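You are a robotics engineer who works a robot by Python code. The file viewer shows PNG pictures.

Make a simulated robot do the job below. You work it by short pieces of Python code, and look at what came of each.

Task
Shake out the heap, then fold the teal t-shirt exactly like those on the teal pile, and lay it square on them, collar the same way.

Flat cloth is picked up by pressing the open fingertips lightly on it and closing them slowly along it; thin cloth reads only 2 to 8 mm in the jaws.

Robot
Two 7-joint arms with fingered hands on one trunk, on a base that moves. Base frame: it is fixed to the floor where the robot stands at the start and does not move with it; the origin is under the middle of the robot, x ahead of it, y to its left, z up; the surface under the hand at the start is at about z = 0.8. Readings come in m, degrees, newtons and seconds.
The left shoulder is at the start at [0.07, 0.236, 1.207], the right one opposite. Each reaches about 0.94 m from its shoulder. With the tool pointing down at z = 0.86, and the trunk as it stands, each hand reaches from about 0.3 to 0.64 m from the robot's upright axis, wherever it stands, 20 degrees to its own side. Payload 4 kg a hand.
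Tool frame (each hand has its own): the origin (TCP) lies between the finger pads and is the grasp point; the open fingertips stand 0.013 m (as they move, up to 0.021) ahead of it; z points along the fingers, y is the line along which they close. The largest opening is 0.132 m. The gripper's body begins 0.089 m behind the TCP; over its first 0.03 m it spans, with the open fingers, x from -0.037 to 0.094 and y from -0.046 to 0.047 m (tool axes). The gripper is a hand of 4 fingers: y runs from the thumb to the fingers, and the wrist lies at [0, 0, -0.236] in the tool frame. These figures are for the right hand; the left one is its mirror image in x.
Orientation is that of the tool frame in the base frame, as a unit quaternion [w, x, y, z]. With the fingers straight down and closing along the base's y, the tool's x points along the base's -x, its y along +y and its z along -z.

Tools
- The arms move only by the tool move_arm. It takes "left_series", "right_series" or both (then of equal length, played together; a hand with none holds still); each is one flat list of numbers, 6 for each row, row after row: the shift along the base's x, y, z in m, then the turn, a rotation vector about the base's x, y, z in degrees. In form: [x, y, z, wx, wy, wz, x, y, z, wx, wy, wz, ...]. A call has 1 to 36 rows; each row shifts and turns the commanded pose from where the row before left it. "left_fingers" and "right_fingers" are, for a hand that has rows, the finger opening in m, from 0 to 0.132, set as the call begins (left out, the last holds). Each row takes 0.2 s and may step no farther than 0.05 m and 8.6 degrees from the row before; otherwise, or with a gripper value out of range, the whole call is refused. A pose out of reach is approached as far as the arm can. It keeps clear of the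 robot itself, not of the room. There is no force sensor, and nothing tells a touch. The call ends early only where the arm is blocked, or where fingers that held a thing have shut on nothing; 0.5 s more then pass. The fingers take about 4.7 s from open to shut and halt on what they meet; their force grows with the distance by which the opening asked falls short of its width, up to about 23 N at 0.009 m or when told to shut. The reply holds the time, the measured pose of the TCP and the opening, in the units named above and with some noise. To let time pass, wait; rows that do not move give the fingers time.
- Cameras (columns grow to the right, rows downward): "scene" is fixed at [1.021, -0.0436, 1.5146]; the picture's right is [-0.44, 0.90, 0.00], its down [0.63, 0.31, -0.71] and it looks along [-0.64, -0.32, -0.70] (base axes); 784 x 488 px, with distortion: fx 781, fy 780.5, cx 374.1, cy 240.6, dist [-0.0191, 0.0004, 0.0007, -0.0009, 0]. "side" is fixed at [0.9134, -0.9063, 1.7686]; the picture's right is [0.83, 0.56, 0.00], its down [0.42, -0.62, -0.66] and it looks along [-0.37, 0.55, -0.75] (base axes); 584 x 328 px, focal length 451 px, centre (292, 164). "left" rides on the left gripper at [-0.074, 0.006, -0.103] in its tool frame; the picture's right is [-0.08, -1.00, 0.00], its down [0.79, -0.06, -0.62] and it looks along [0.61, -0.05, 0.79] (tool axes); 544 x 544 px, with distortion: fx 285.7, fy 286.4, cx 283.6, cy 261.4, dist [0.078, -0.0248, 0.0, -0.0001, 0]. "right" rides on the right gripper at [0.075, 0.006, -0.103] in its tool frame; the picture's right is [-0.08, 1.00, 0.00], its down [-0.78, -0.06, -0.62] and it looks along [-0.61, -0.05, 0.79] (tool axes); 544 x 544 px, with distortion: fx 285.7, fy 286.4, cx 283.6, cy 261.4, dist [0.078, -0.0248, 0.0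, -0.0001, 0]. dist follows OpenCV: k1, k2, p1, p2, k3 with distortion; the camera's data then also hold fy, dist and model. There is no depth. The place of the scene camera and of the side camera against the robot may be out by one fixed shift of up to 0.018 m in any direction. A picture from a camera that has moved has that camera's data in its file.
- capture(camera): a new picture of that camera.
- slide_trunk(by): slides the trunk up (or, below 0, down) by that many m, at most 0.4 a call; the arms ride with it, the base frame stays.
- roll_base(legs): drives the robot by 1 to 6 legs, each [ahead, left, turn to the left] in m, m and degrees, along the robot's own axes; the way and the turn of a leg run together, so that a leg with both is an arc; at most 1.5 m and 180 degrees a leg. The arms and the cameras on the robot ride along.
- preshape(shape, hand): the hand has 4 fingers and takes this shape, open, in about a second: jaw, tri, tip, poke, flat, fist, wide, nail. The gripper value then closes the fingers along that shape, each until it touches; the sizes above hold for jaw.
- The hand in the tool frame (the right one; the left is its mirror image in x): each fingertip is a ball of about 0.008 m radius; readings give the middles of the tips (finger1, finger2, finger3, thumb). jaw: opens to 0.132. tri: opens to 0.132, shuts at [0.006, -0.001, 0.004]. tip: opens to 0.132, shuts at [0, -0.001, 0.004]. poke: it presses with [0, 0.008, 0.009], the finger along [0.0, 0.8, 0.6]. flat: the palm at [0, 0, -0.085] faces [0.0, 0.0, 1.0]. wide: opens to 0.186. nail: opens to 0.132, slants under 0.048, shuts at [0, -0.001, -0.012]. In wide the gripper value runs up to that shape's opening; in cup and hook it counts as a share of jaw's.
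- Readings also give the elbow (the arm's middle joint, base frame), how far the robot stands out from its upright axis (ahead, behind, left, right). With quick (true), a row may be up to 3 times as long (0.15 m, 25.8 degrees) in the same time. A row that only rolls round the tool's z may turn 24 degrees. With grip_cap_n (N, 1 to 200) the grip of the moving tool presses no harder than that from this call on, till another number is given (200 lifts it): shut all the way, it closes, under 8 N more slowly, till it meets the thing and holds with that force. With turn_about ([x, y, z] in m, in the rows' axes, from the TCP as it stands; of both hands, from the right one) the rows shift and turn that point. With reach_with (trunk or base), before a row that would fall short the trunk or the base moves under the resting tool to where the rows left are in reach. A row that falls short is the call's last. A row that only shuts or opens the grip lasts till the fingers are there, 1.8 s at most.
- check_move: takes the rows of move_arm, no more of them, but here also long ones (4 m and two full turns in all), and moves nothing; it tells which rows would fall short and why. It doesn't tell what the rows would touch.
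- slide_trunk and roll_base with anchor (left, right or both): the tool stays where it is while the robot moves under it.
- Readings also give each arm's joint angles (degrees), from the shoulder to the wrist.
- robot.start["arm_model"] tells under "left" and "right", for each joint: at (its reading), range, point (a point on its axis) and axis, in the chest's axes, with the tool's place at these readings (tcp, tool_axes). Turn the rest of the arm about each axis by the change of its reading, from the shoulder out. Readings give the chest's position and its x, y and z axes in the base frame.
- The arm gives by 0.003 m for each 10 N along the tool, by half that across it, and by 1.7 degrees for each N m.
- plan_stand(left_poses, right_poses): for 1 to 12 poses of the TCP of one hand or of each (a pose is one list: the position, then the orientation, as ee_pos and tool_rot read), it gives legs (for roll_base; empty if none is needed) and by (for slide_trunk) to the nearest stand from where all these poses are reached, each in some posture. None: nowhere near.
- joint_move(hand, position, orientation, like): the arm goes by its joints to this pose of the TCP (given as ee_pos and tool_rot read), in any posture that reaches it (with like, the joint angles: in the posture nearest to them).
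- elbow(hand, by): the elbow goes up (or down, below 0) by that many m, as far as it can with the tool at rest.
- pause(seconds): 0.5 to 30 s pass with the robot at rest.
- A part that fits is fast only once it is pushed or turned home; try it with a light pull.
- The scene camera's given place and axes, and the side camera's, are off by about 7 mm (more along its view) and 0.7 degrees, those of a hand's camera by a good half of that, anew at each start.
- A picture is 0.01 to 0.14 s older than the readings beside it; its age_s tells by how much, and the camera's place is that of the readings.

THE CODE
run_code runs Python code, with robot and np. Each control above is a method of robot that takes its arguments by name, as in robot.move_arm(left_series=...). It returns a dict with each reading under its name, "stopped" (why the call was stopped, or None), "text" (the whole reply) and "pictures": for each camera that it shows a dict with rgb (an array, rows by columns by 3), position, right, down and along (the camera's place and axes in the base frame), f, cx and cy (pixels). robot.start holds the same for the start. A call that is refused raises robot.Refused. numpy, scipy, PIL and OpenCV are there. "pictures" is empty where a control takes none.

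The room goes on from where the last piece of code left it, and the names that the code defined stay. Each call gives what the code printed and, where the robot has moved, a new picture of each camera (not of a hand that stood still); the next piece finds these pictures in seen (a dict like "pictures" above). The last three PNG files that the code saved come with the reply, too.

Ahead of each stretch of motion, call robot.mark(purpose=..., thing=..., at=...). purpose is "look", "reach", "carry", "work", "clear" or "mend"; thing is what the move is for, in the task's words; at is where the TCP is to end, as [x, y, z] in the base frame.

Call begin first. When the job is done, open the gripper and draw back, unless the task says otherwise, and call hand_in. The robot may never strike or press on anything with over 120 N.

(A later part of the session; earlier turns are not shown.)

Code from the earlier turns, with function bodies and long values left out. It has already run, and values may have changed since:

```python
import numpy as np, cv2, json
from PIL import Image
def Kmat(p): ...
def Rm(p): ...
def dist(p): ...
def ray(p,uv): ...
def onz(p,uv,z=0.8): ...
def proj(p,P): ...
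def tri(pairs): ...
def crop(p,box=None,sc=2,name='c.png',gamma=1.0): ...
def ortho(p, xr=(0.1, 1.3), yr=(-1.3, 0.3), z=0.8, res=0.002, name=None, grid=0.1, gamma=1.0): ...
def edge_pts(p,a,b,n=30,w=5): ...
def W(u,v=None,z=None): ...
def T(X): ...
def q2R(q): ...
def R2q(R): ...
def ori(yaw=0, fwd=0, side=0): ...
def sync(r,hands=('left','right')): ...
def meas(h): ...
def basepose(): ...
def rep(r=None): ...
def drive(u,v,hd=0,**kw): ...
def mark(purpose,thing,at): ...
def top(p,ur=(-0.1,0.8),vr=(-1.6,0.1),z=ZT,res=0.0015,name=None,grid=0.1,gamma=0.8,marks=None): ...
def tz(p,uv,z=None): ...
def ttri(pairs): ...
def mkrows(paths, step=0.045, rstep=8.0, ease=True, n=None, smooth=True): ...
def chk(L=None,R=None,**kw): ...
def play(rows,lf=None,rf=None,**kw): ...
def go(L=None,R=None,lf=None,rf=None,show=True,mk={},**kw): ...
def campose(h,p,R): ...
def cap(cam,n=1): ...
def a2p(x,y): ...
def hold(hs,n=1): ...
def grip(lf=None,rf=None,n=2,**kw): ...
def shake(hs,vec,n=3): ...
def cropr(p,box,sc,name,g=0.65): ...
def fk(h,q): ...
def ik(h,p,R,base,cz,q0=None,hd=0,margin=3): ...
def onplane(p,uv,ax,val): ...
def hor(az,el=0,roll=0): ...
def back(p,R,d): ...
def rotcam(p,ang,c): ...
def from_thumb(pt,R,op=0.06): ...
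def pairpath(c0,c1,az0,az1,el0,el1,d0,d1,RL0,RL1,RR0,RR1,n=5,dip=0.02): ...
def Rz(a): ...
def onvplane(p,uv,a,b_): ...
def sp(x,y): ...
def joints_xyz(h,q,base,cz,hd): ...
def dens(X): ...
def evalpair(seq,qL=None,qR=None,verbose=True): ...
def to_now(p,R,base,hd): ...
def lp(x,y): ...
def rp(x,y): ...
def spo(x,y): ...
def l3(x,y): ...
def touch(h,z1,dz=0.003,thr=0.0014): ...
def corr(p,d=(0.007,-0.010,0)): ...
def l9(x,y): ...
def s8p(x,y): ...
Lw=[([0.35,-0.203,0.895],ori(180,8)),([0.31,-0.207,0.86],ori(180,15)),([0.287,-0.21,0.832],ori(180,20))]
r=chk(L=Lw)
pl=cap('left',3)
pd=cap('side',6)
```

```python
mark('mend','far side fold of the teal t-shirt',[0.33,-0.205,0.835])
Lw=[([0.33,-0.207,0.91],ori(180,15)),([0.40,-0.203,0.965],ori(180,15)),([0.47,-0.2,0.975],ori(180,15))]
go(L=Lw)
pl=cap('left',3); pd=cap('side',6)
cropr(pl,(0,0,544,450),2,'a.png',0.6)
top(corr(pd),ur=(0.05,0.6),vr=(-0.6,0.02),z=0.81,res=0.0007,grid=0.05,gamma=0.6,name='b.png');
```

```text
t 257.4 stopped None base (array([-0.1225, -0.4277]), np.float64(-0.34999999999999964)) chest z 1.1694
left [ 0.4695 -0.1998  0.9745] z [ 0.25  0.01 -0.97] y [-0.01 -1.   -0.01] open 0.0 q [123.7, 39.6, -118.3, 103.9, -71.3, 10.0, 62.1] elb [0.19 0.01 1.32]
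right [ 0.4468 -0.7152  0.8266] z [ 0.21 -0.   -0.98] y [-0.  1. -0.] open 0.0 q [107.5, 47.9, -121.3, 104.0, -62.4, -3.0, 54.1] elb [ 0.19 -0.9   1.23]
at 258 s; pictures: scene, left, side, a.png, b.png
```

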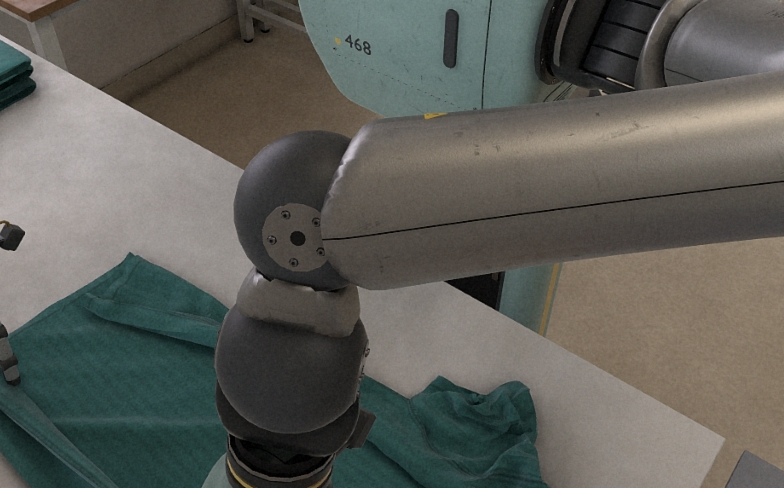

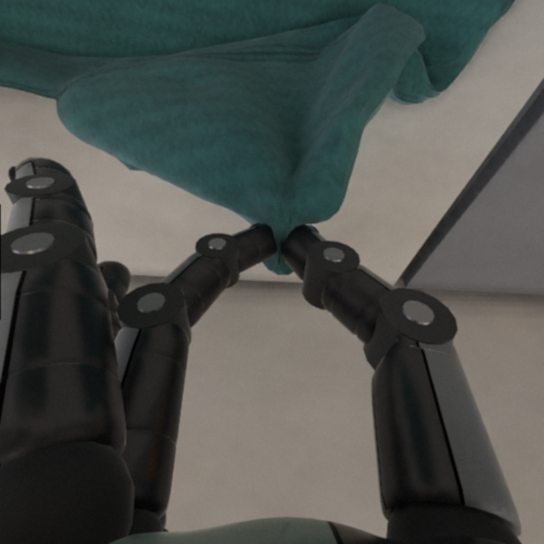

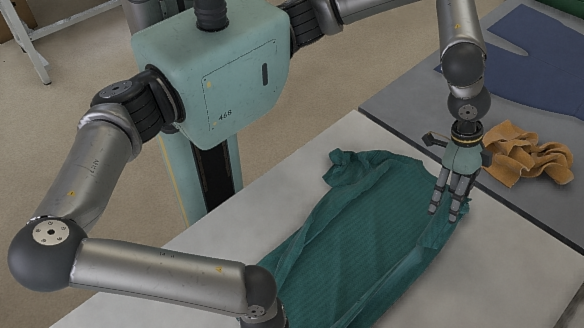

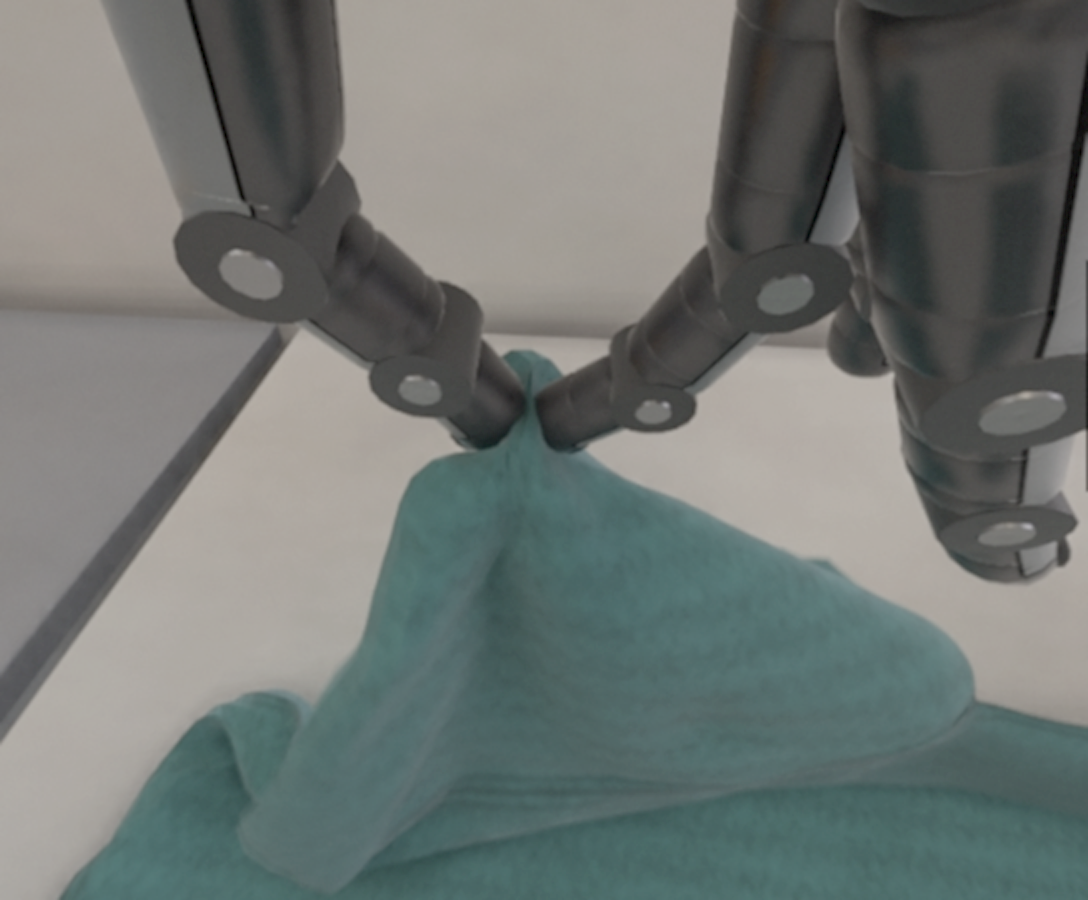

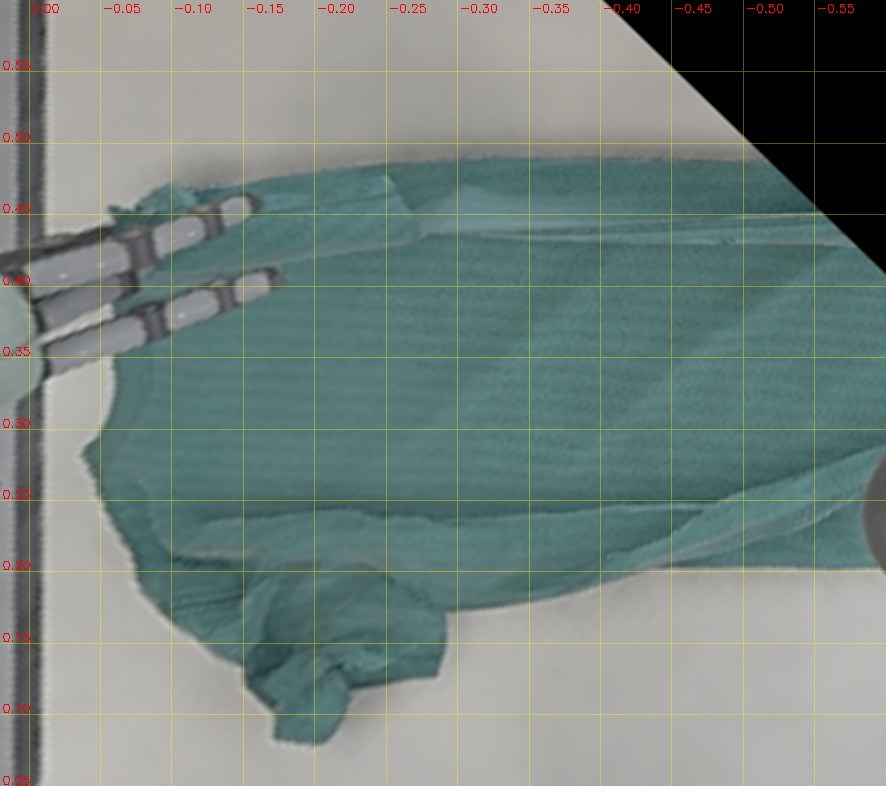

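```python
Lw=[([0.415,-0.202,0.95],ori(180,17)),([0.36,-0.204,0.905],ori(180,20)),([0.325,-0.205,0.862],ori(180,22))]
go(L=Lw)
pl=cap('left',3); pd=cap('side',6)
cropr(pl,(0,0,544,450),2,'a.png',0.6)
top(corr(pd),ur=(0.05,0.6),vr=(-0.6,0.02),z=0.81,res=0.0007,grid=0.05,gamma=0.6,name='b.png');
```

```text
t 259.8 stopped None base (array([-0.1225, -0.4277]), np.float64(-0.34999999999999964)) chest z 1.1699
left [ 0.3239 -0.2054  0.8618] z [ 0.37  0.   -0.93] y [-0. -1. -0.] open 0.0 q [115.5, 49.7, -123.2, 139.2, -67.5, -21.0, 84.8] elb [0.18 0.05 1.26]
right [ 0.4468 -0.7151  0.8264] z [ 0.21 -0.   -0.98] y [-0.  1. -0.] open 0.0 q [107.4, 47.8, -121.4, 103.8, -62.3, -3.0, 54.0] elb [ 0.19 -0.9   1.23]
at 260 s; pictures: scene, left, side, a.png, b.png
```

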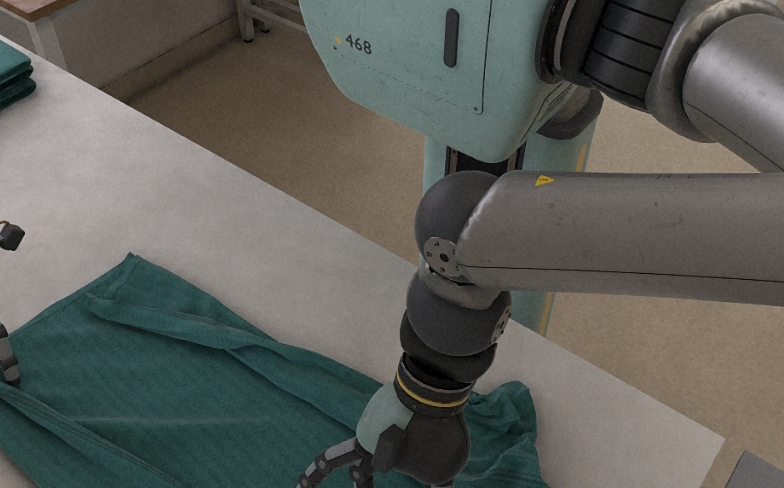

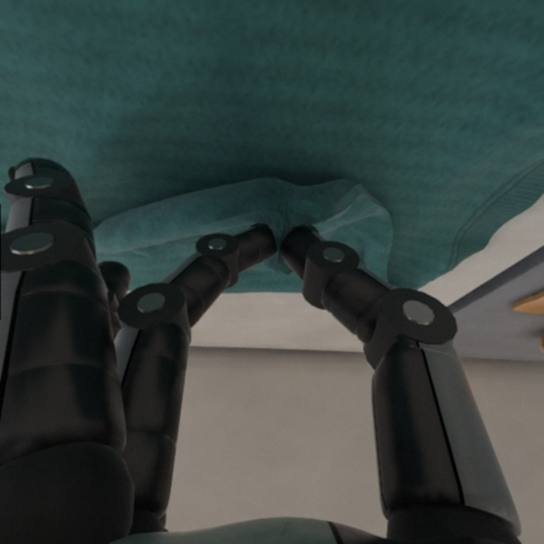

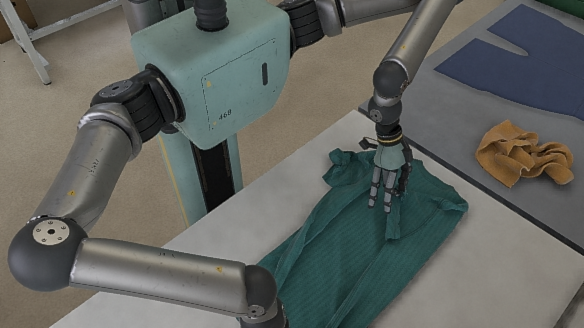

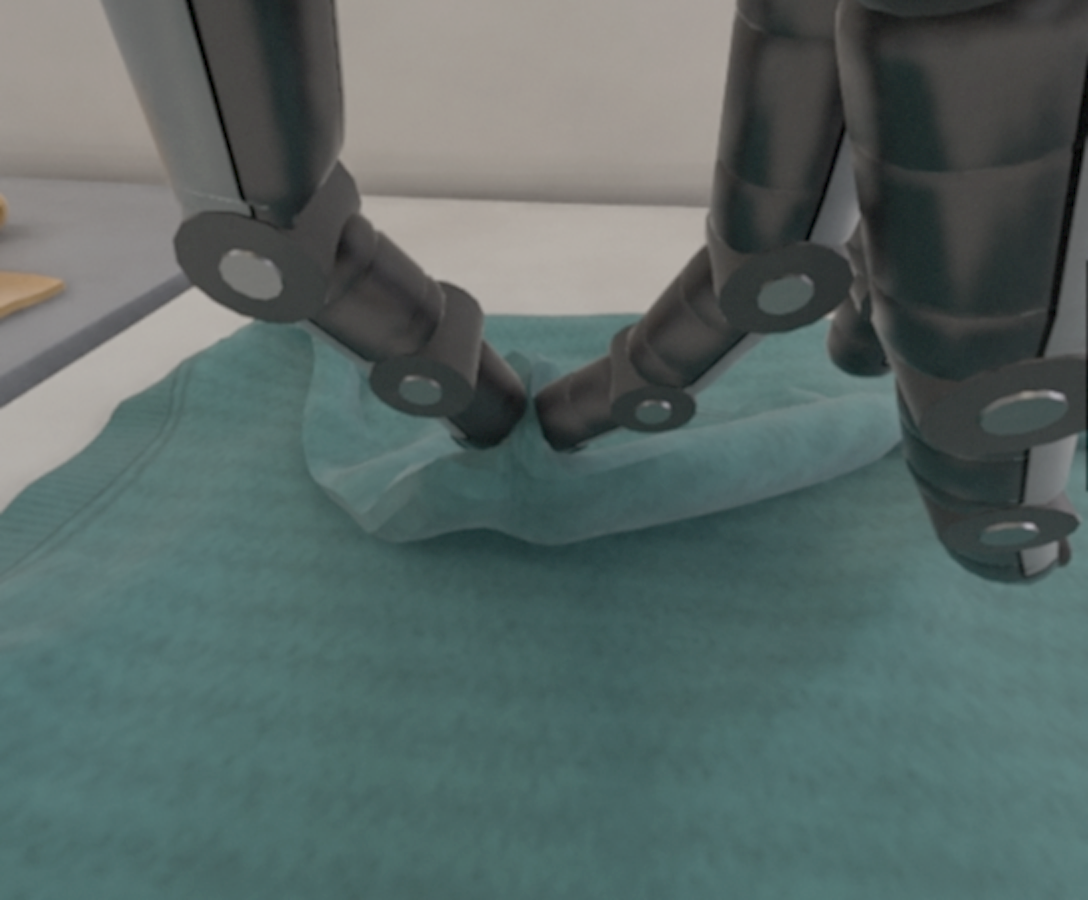

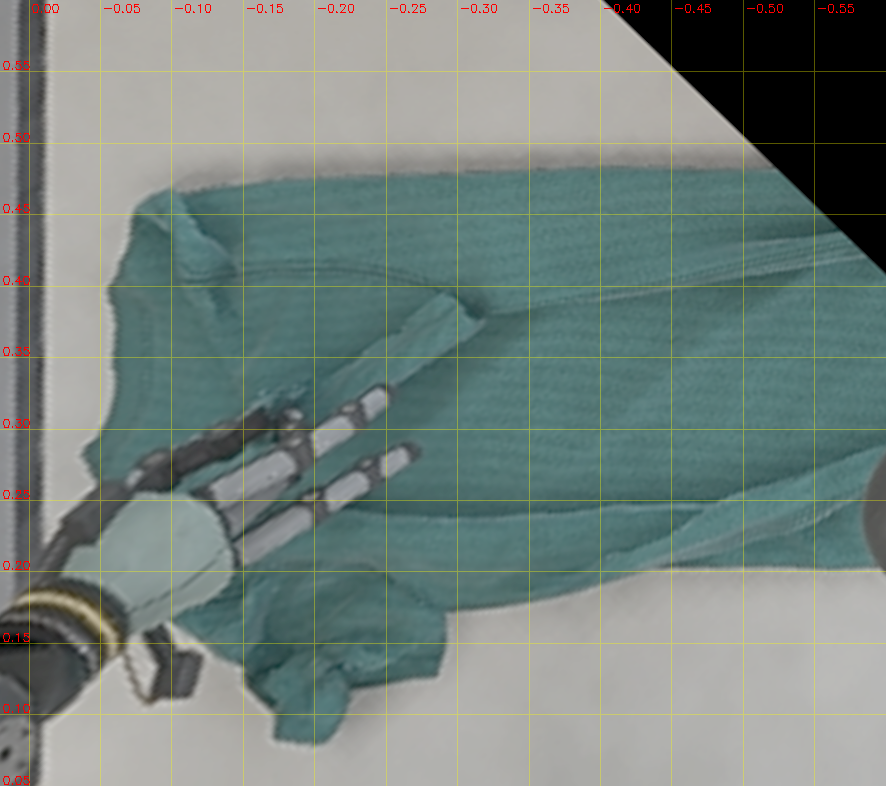

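```python
mark('clear','far sleeve of the teal t-shirt',[0.30,-0.205,0.88])
grip(lf=0.036,n=1)
pl0=cap('left',2)
go(L=[([0.295,-0.205,0.862],ori(180,16)),([0.26,-0.2,0.895],ori(180,2))])
pl=cap('left',3); pd=cap('side',6); ps=cap('scene',3)
cropr(pl0,(0,0,544,450),2,'c.png',0.6)
cropr(pl,(0,0,544,450),2,'a.png',0.6)
top(corr(pd),ur=(0.05,0.6),vr=(-0.6,0.02),z=0.81,res=0.0007,grid=0.05,gamma=0.6,name='b.png');
```

```text
left open 0.0381 [[-0.0236, 0.1004, -0.01], [0.0002, 0.0265, 0.0053], [0.0226, 0.1019, -0.0126], [0.0004, -0.0278, 0.0026]] dz [-0.0008 -0.0003 -0.    ]
t 261.4
t 262.6 stopped None base (array([-0.1225, -0.4277]), np.float64(-0.34999999999999964)) chest z 1.169
left [ 0.2599 -0.2007  0.8952] z [ 0.03 -0.   -1.  ] y [ 0. -1.  0.] open 0.0377 q [123.2, 50.8, -120.5, 138.1, -72.1, 8.7, 83.7] elb [0.16 0.06 1.29]
right [ 0.4468 -0.7153  0.8265] z [ 0.21 -0.   -0.98] y [-0.  1. -0.] open 0.0 q [107.5, 47.8, -121.3, 103.8, -62.4, -2.9, 54.0] elb [ 0.19 -0.9   1.23]
at 263 s; pictures: scene, left, side, c.png, a.png, b.png
```

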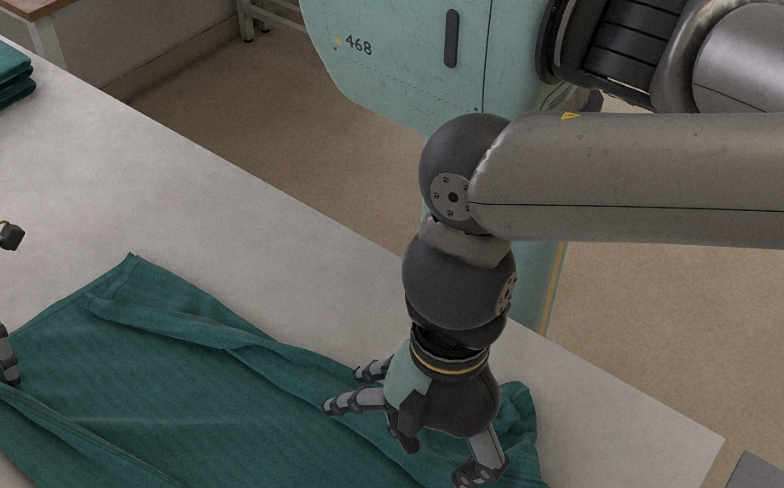

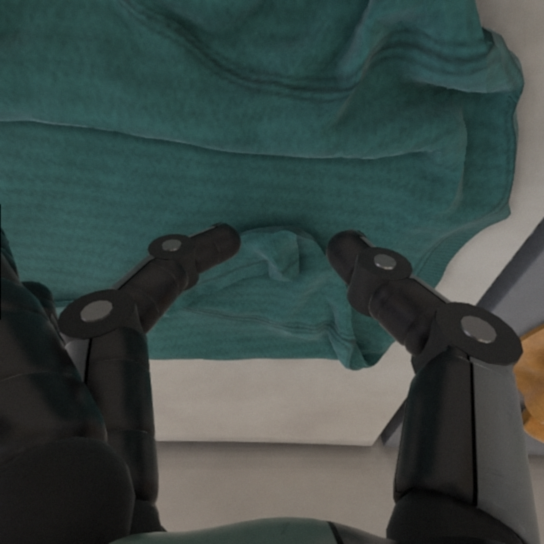

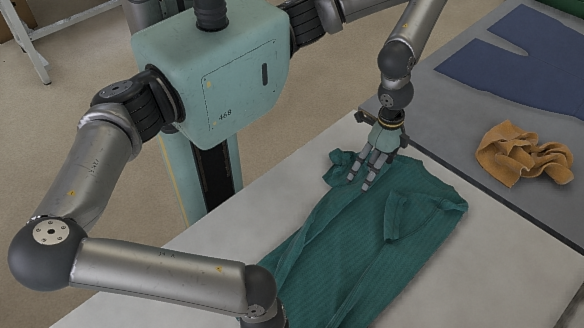

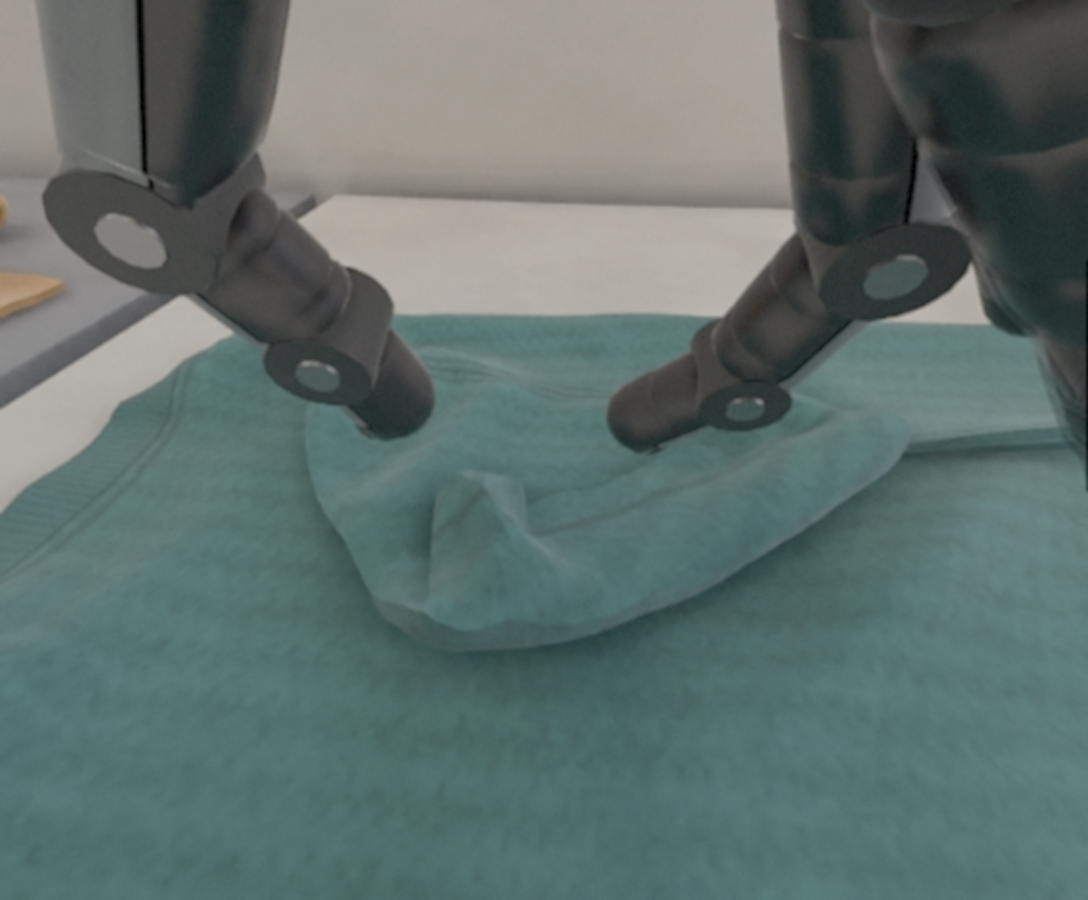

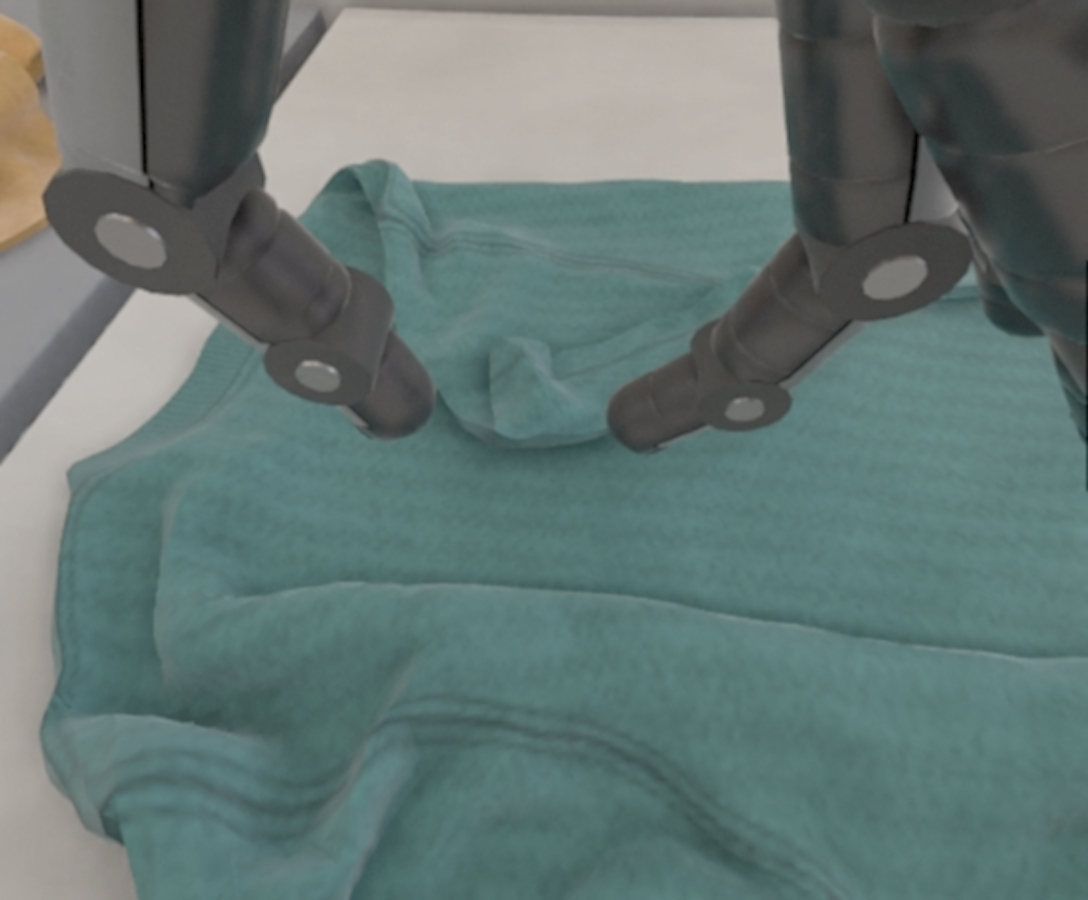

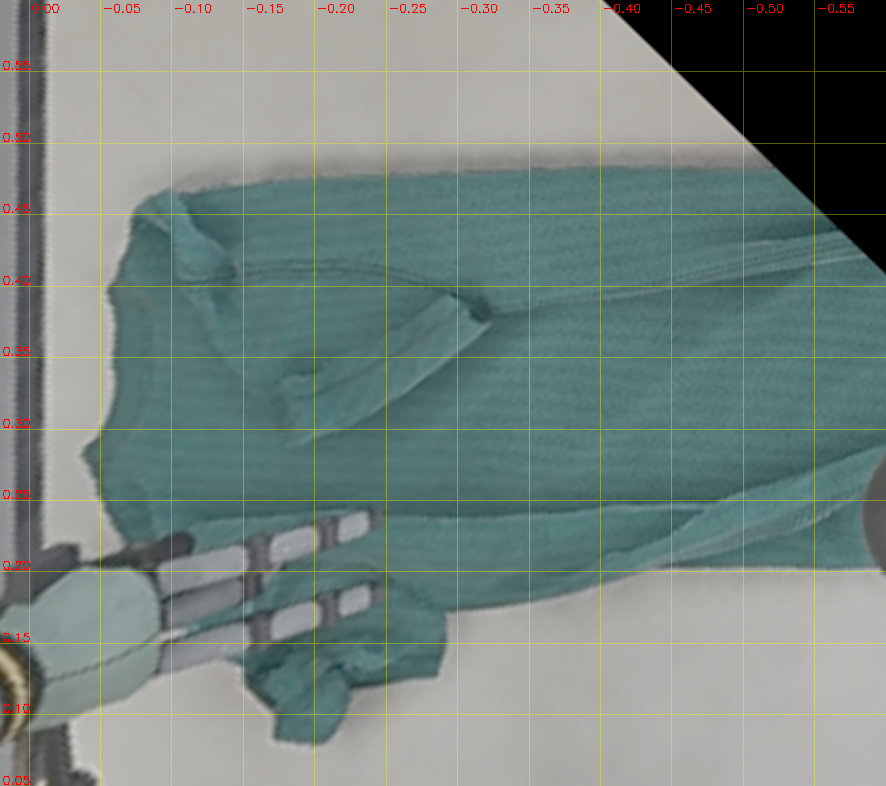

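```python
def un(x,y,h=450): return (544-x/2-0.5,h-y/2-0.5)
for a,b in [((470,476),(515,340)),((430,612),(497,428)),((528,532),(553,378)),((436,490),(492,352))]:
    print(ttri([(pl0,un(*a)),(pl,un(*b))]))
a=top(pl0,ur=(0.25,0.50),vr=(-0.35,-0.05),z=0.82,res=0.0004,grid=0.05,gamma=0.6)
b=top(pl,ur=(0.25,0.50),vr=(-0.35,-0.05),z=0.82,res=0.0004,grid=0.05,gamma=0.6)
Image.fromarray(np.hstack([a,b])).save('a.png')
```

```text
(array([ 0.3486, -0.191 ,  0.819 ]), array([0.0012, 0.0012]))
(array([ 0.3022, -0.1886,  0.8195]), array([0.0012, 0.0012]))
(array([ 0.3414, -0.2086,  0.8048]), array([0.0006, 0.0006]))
(array([ 0.3388, -0.1827,  0.8215]), array([0.0009, 0.0009]))
at 263 s; pictures: a.png
```

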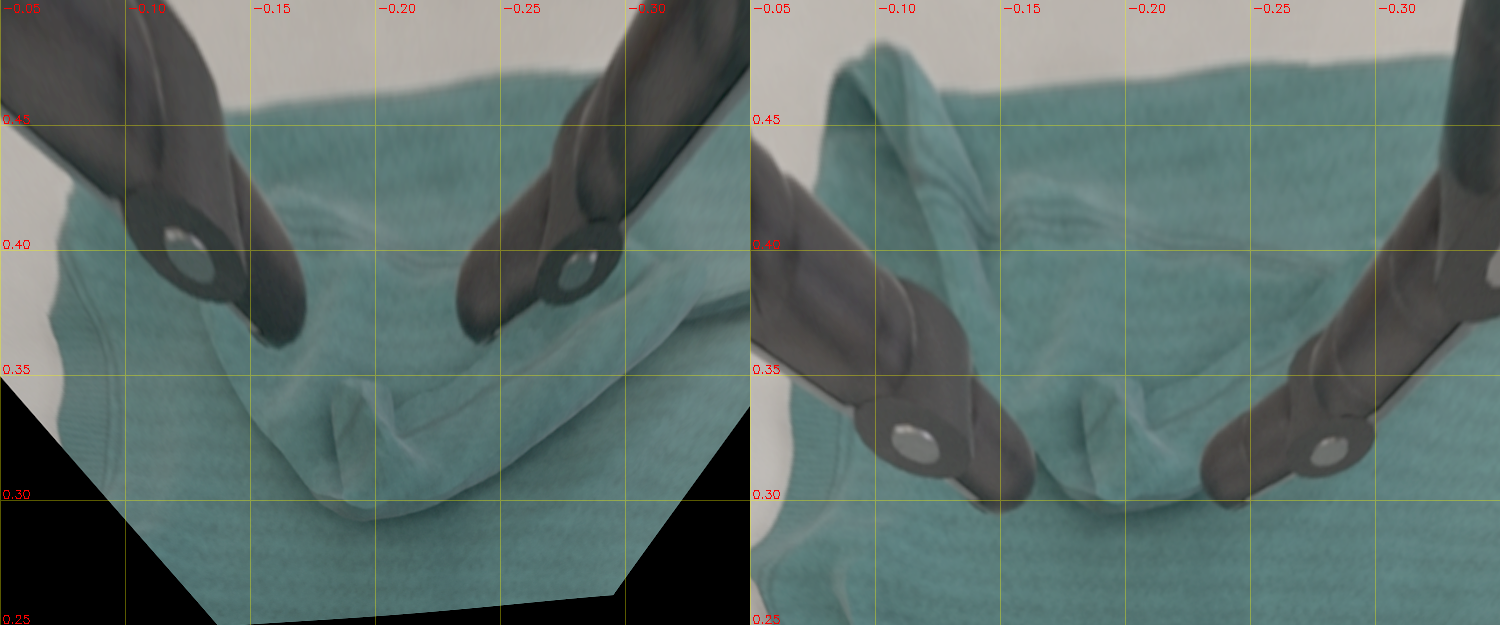

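```python
mark('work','far sleeve of the teal t-shirt',[0.295,-0.255,0.824])
Lw=[([0.35,-0.222,0.875],ori(203,0)),([0.385,-0.228,0.84],ori(210,0)),([0.383,-0.228,0.824],ori(210,0))]
L2=[([0.295,-0.252,0.823],ori(208,0)),([0.26,-0.24,0.87],ori(198,-6))]
r=chk(L=Lw+L2)
go(L=Lw,lf=0.055,show=False)
go(L=L2,mk=dict(step=0.025))
pl=cap('left',3); pd=cap('side',6); ps=cap('scene',3)
cropr(pl,(0,0,544,450),2,'a.png',0.6)
top(corr(pd),ur=(0.05,0.6),vr=(-0.6,0.02),z=0.81,res=0.0007,grid=0.05,gamma=0.6,name='b.png');
```

```text
9 rows: every row is in reach
left fingertips at the last pose, as now bent (base frame): [[0.669, -0.3, 0.881], [0.682, -0.221, 0.864], [0.714, -0.295, 0.876], [0.677, -0.167, 0.868]]
t 266.2 stopped None base (array([-0.1225, -0.4277]), np.float64(-0.34999999999999964)) chest z 1.169
left [ 0.2598 -0.24    0.8702] z [-0.1   0.   -0.99] y [ 0.3  -0.95 -0.03] open 0.0551 q [115.2, 41.9, -117.6, 130.2, -70.9, 13.3, 103.1] elb [0.2  0.02 1.27]
right [ 0.4468 -0.7157  0.8261] z [ 0.21 -0.   -0.98] y [-0.  1. -0.] open 0.0 q [107.5, 47.9, -121.4, 103.9, -62.4, -2.9, 54.0] elb [ 0.19 -0.9   1.23]
at 266 s; pictures: scene, left, side, a.png, b.png
```

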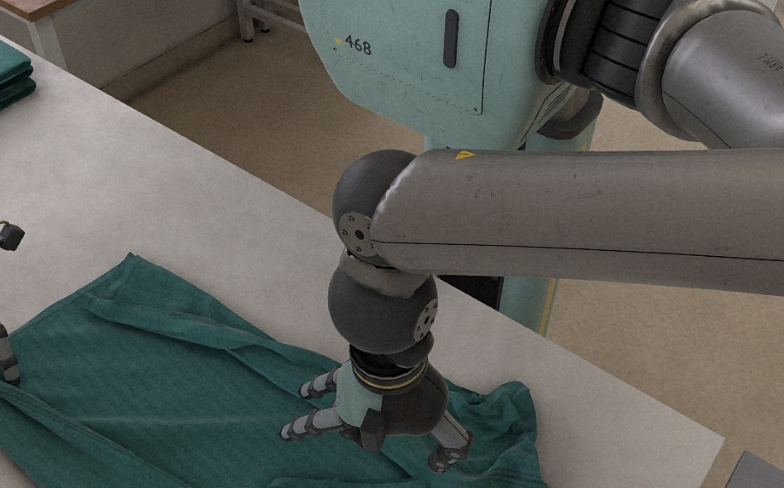

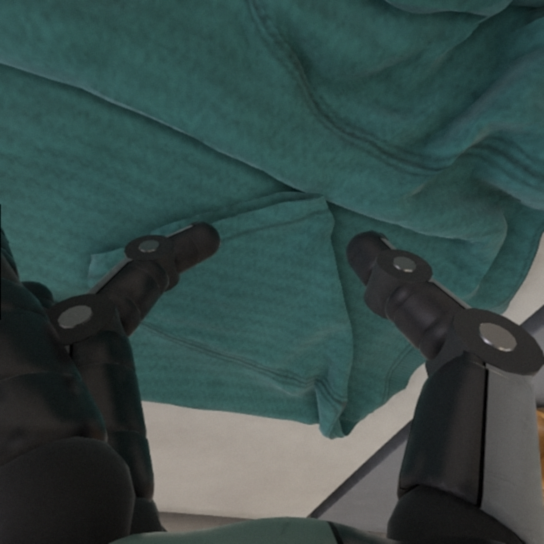

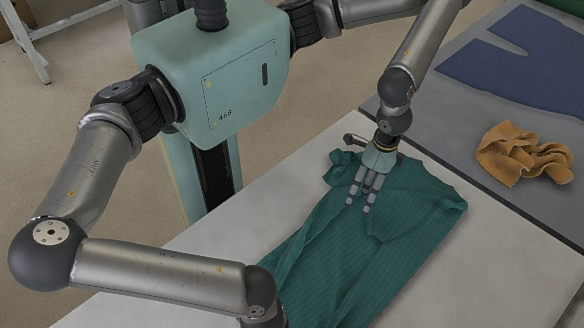

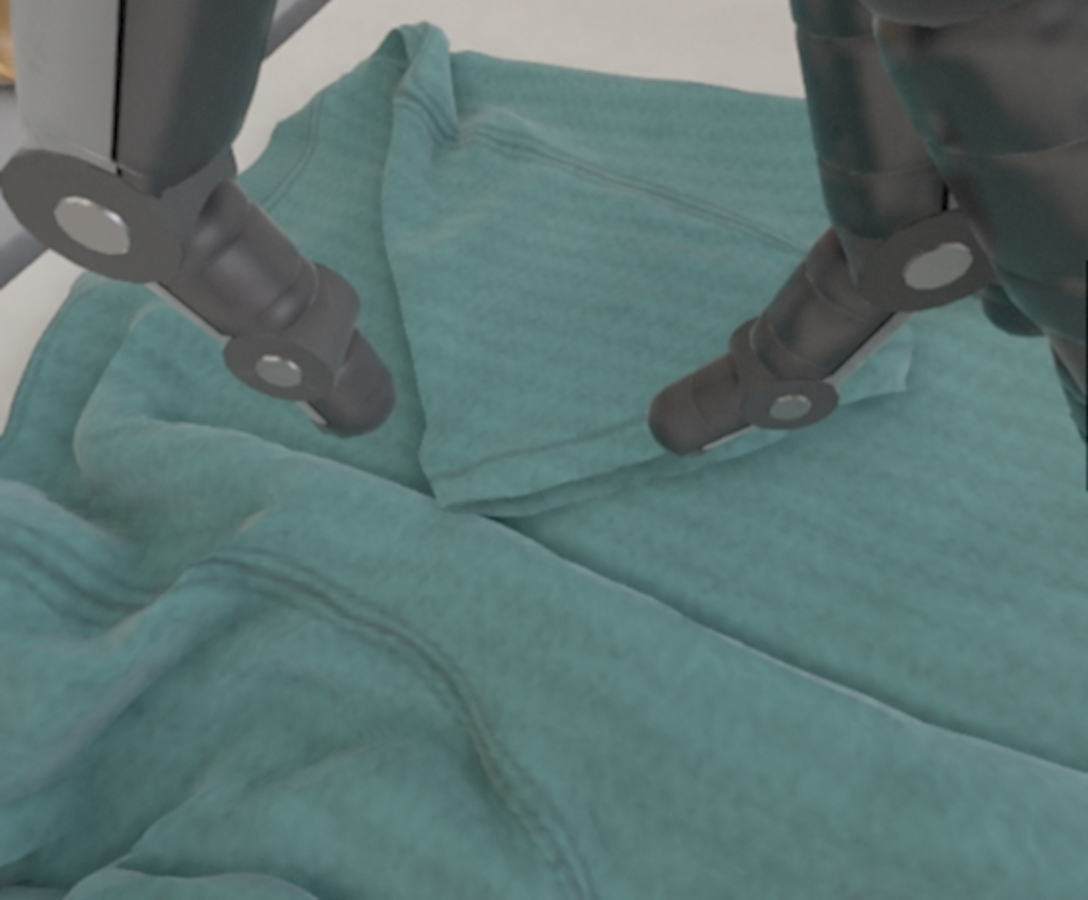

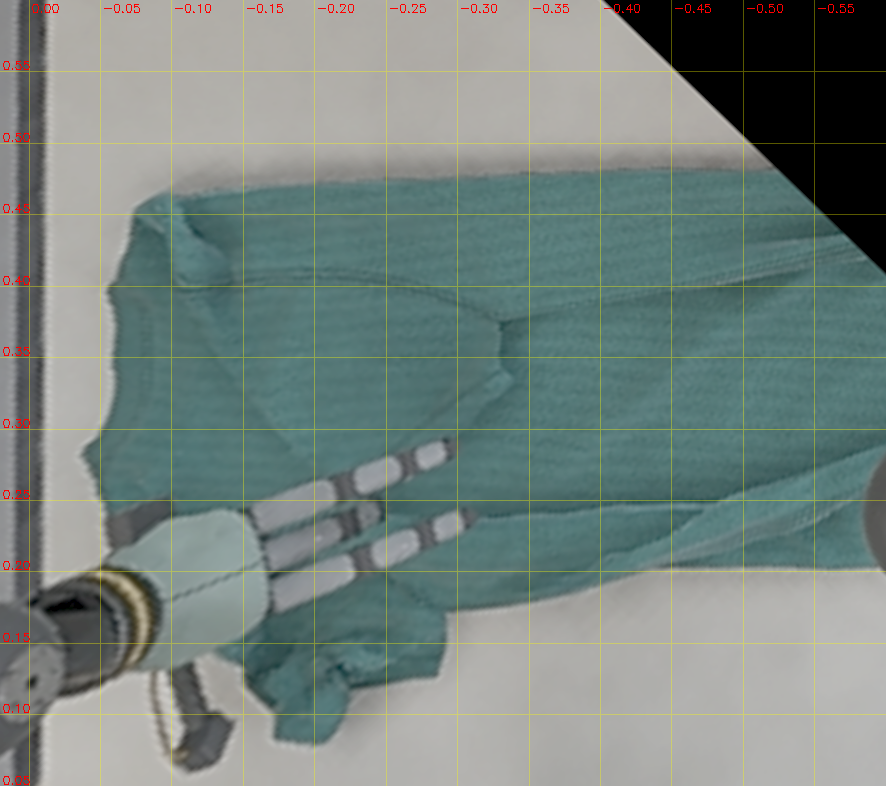

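```python
mark('reach','near sleeve of the teal t-shirt',[0.10,-0.19,0.82])
Lw=[([0.19,-0.215,0.895],ori(188,-16)),([0.125,-0.195,0.885],ori(180,-26))]
r=chk(L=Lw+[([0.10,-0.19,0.816],ori(180,-26))])
go(L=Lw,lf=0.04)
pl=cap('left',3); pd=cap('side',6); ps=cap('scene',3)
cropr(pl,(0,0,544,544),2,'a.png',0.6)
top(pl,ur=(0.03,0.30),vr=(-0.35,-0.05),z=0.815,res=0.0004,grid=0.05,gamma=0.6,name='b.png');
```

```text
6 rows: every row is in reach
left fingertips at the last pose, as now bent (base frame): [[0.497, -0.211, 0.837], [0.524, -0.147, 0.812], [0.538, -0.219, 0.817], [0.54, -0.077, 0.813]]
t 267.6 stopped None base (array([-0.1225, -0.4277]), np.float64(-0.34999999999999964)) chest z 1.1693
left [ 0.1244 -0.1956  0.8855] z [-0.44  0.   -0.9 ] y [-0.01 -1.    0.  ] open 0.0366 q [117.5, 51.8, -121.3, 141.3, -73.7, 29.5, 84.7] elb [0.16 0.06 1.26]
right [ 0.4466 -0.7154  0.8263] z [ 0.21 -0.   -0.98] y [-0.  1. -0.] open 0.0 q [107.4, 47.8, -121.4, 103.8, -62.4, -2.9, 54.0] elb [ 0.19 -0.9   1.23]
at 268 s; pictures: scene, left, side, a.png, b.png
```

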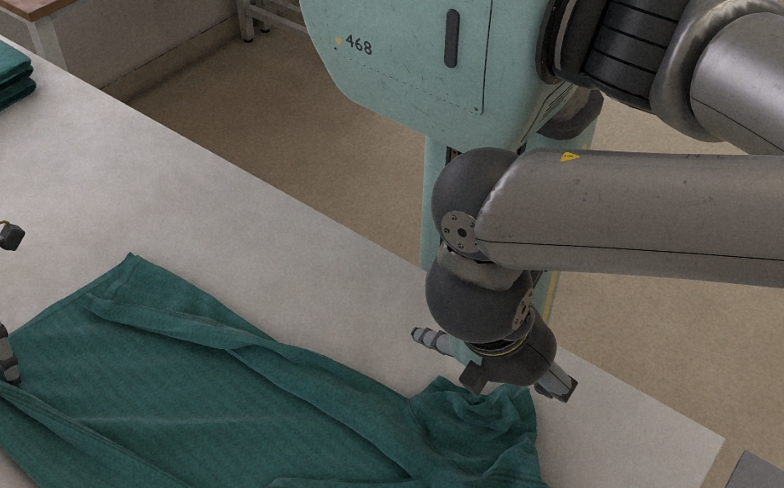

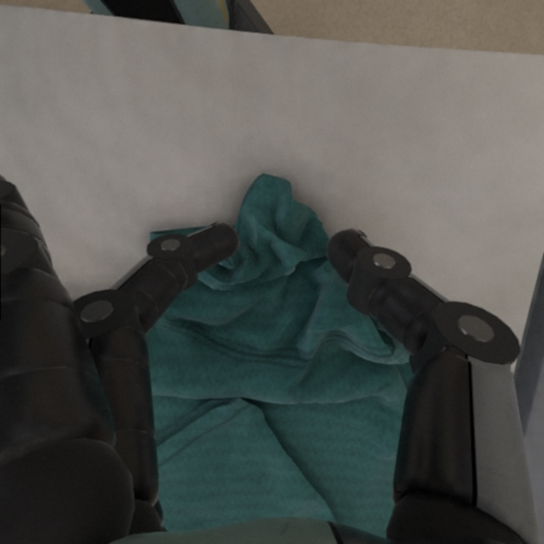

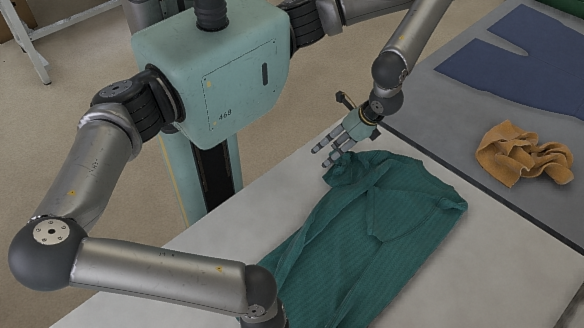

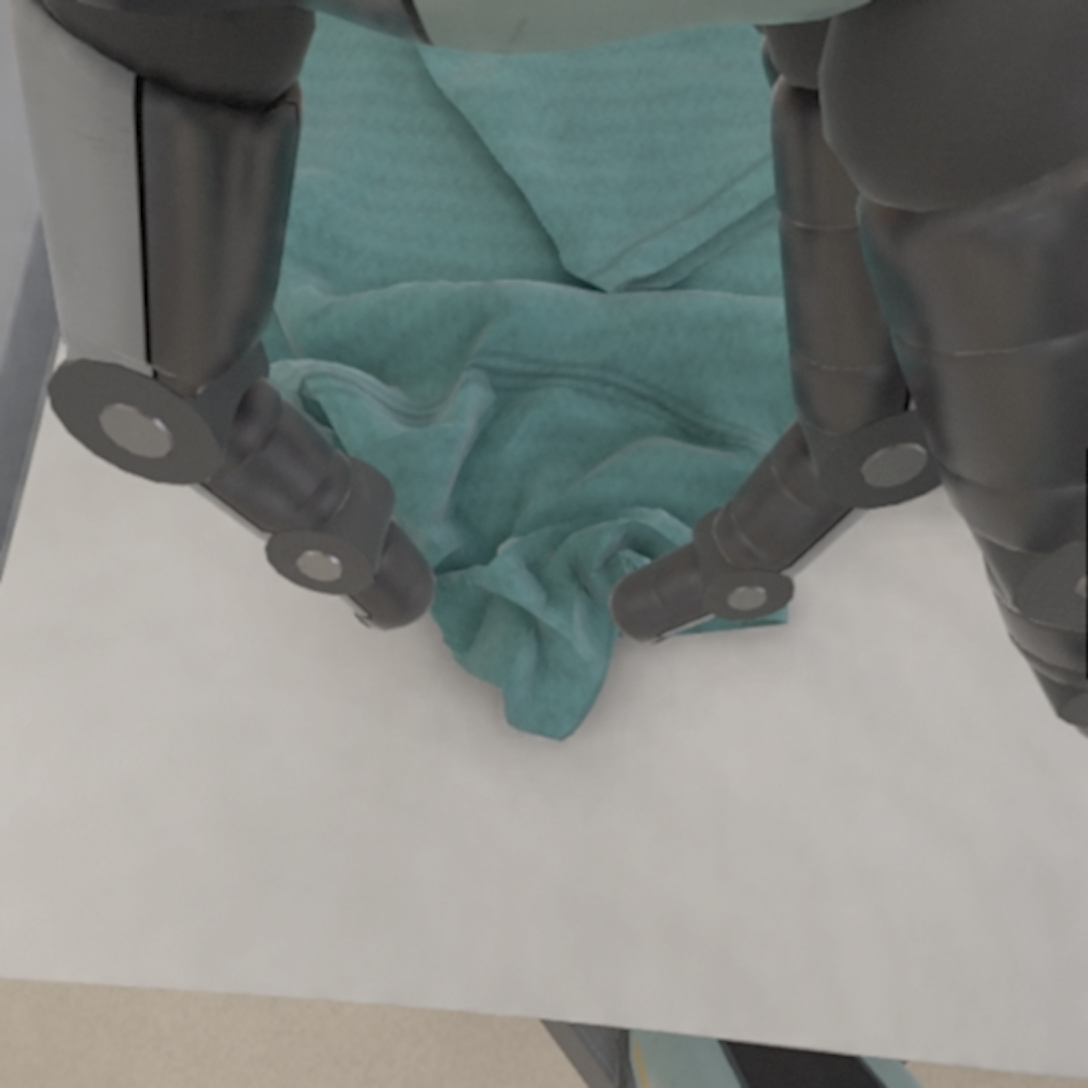

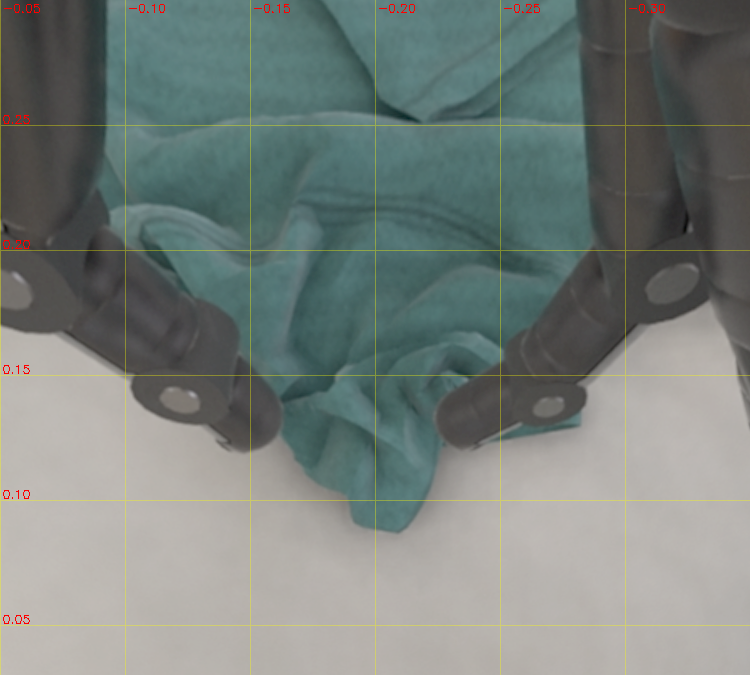

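```python
ps=cap('scene',8)
crop(ps,(390,360,560,488),7,'a.png',0.55)
cropr(pl,(140,150,400,380),5,'b.png',0.55)
```

```text
at 268 s; pictures: a.png, b.png
```

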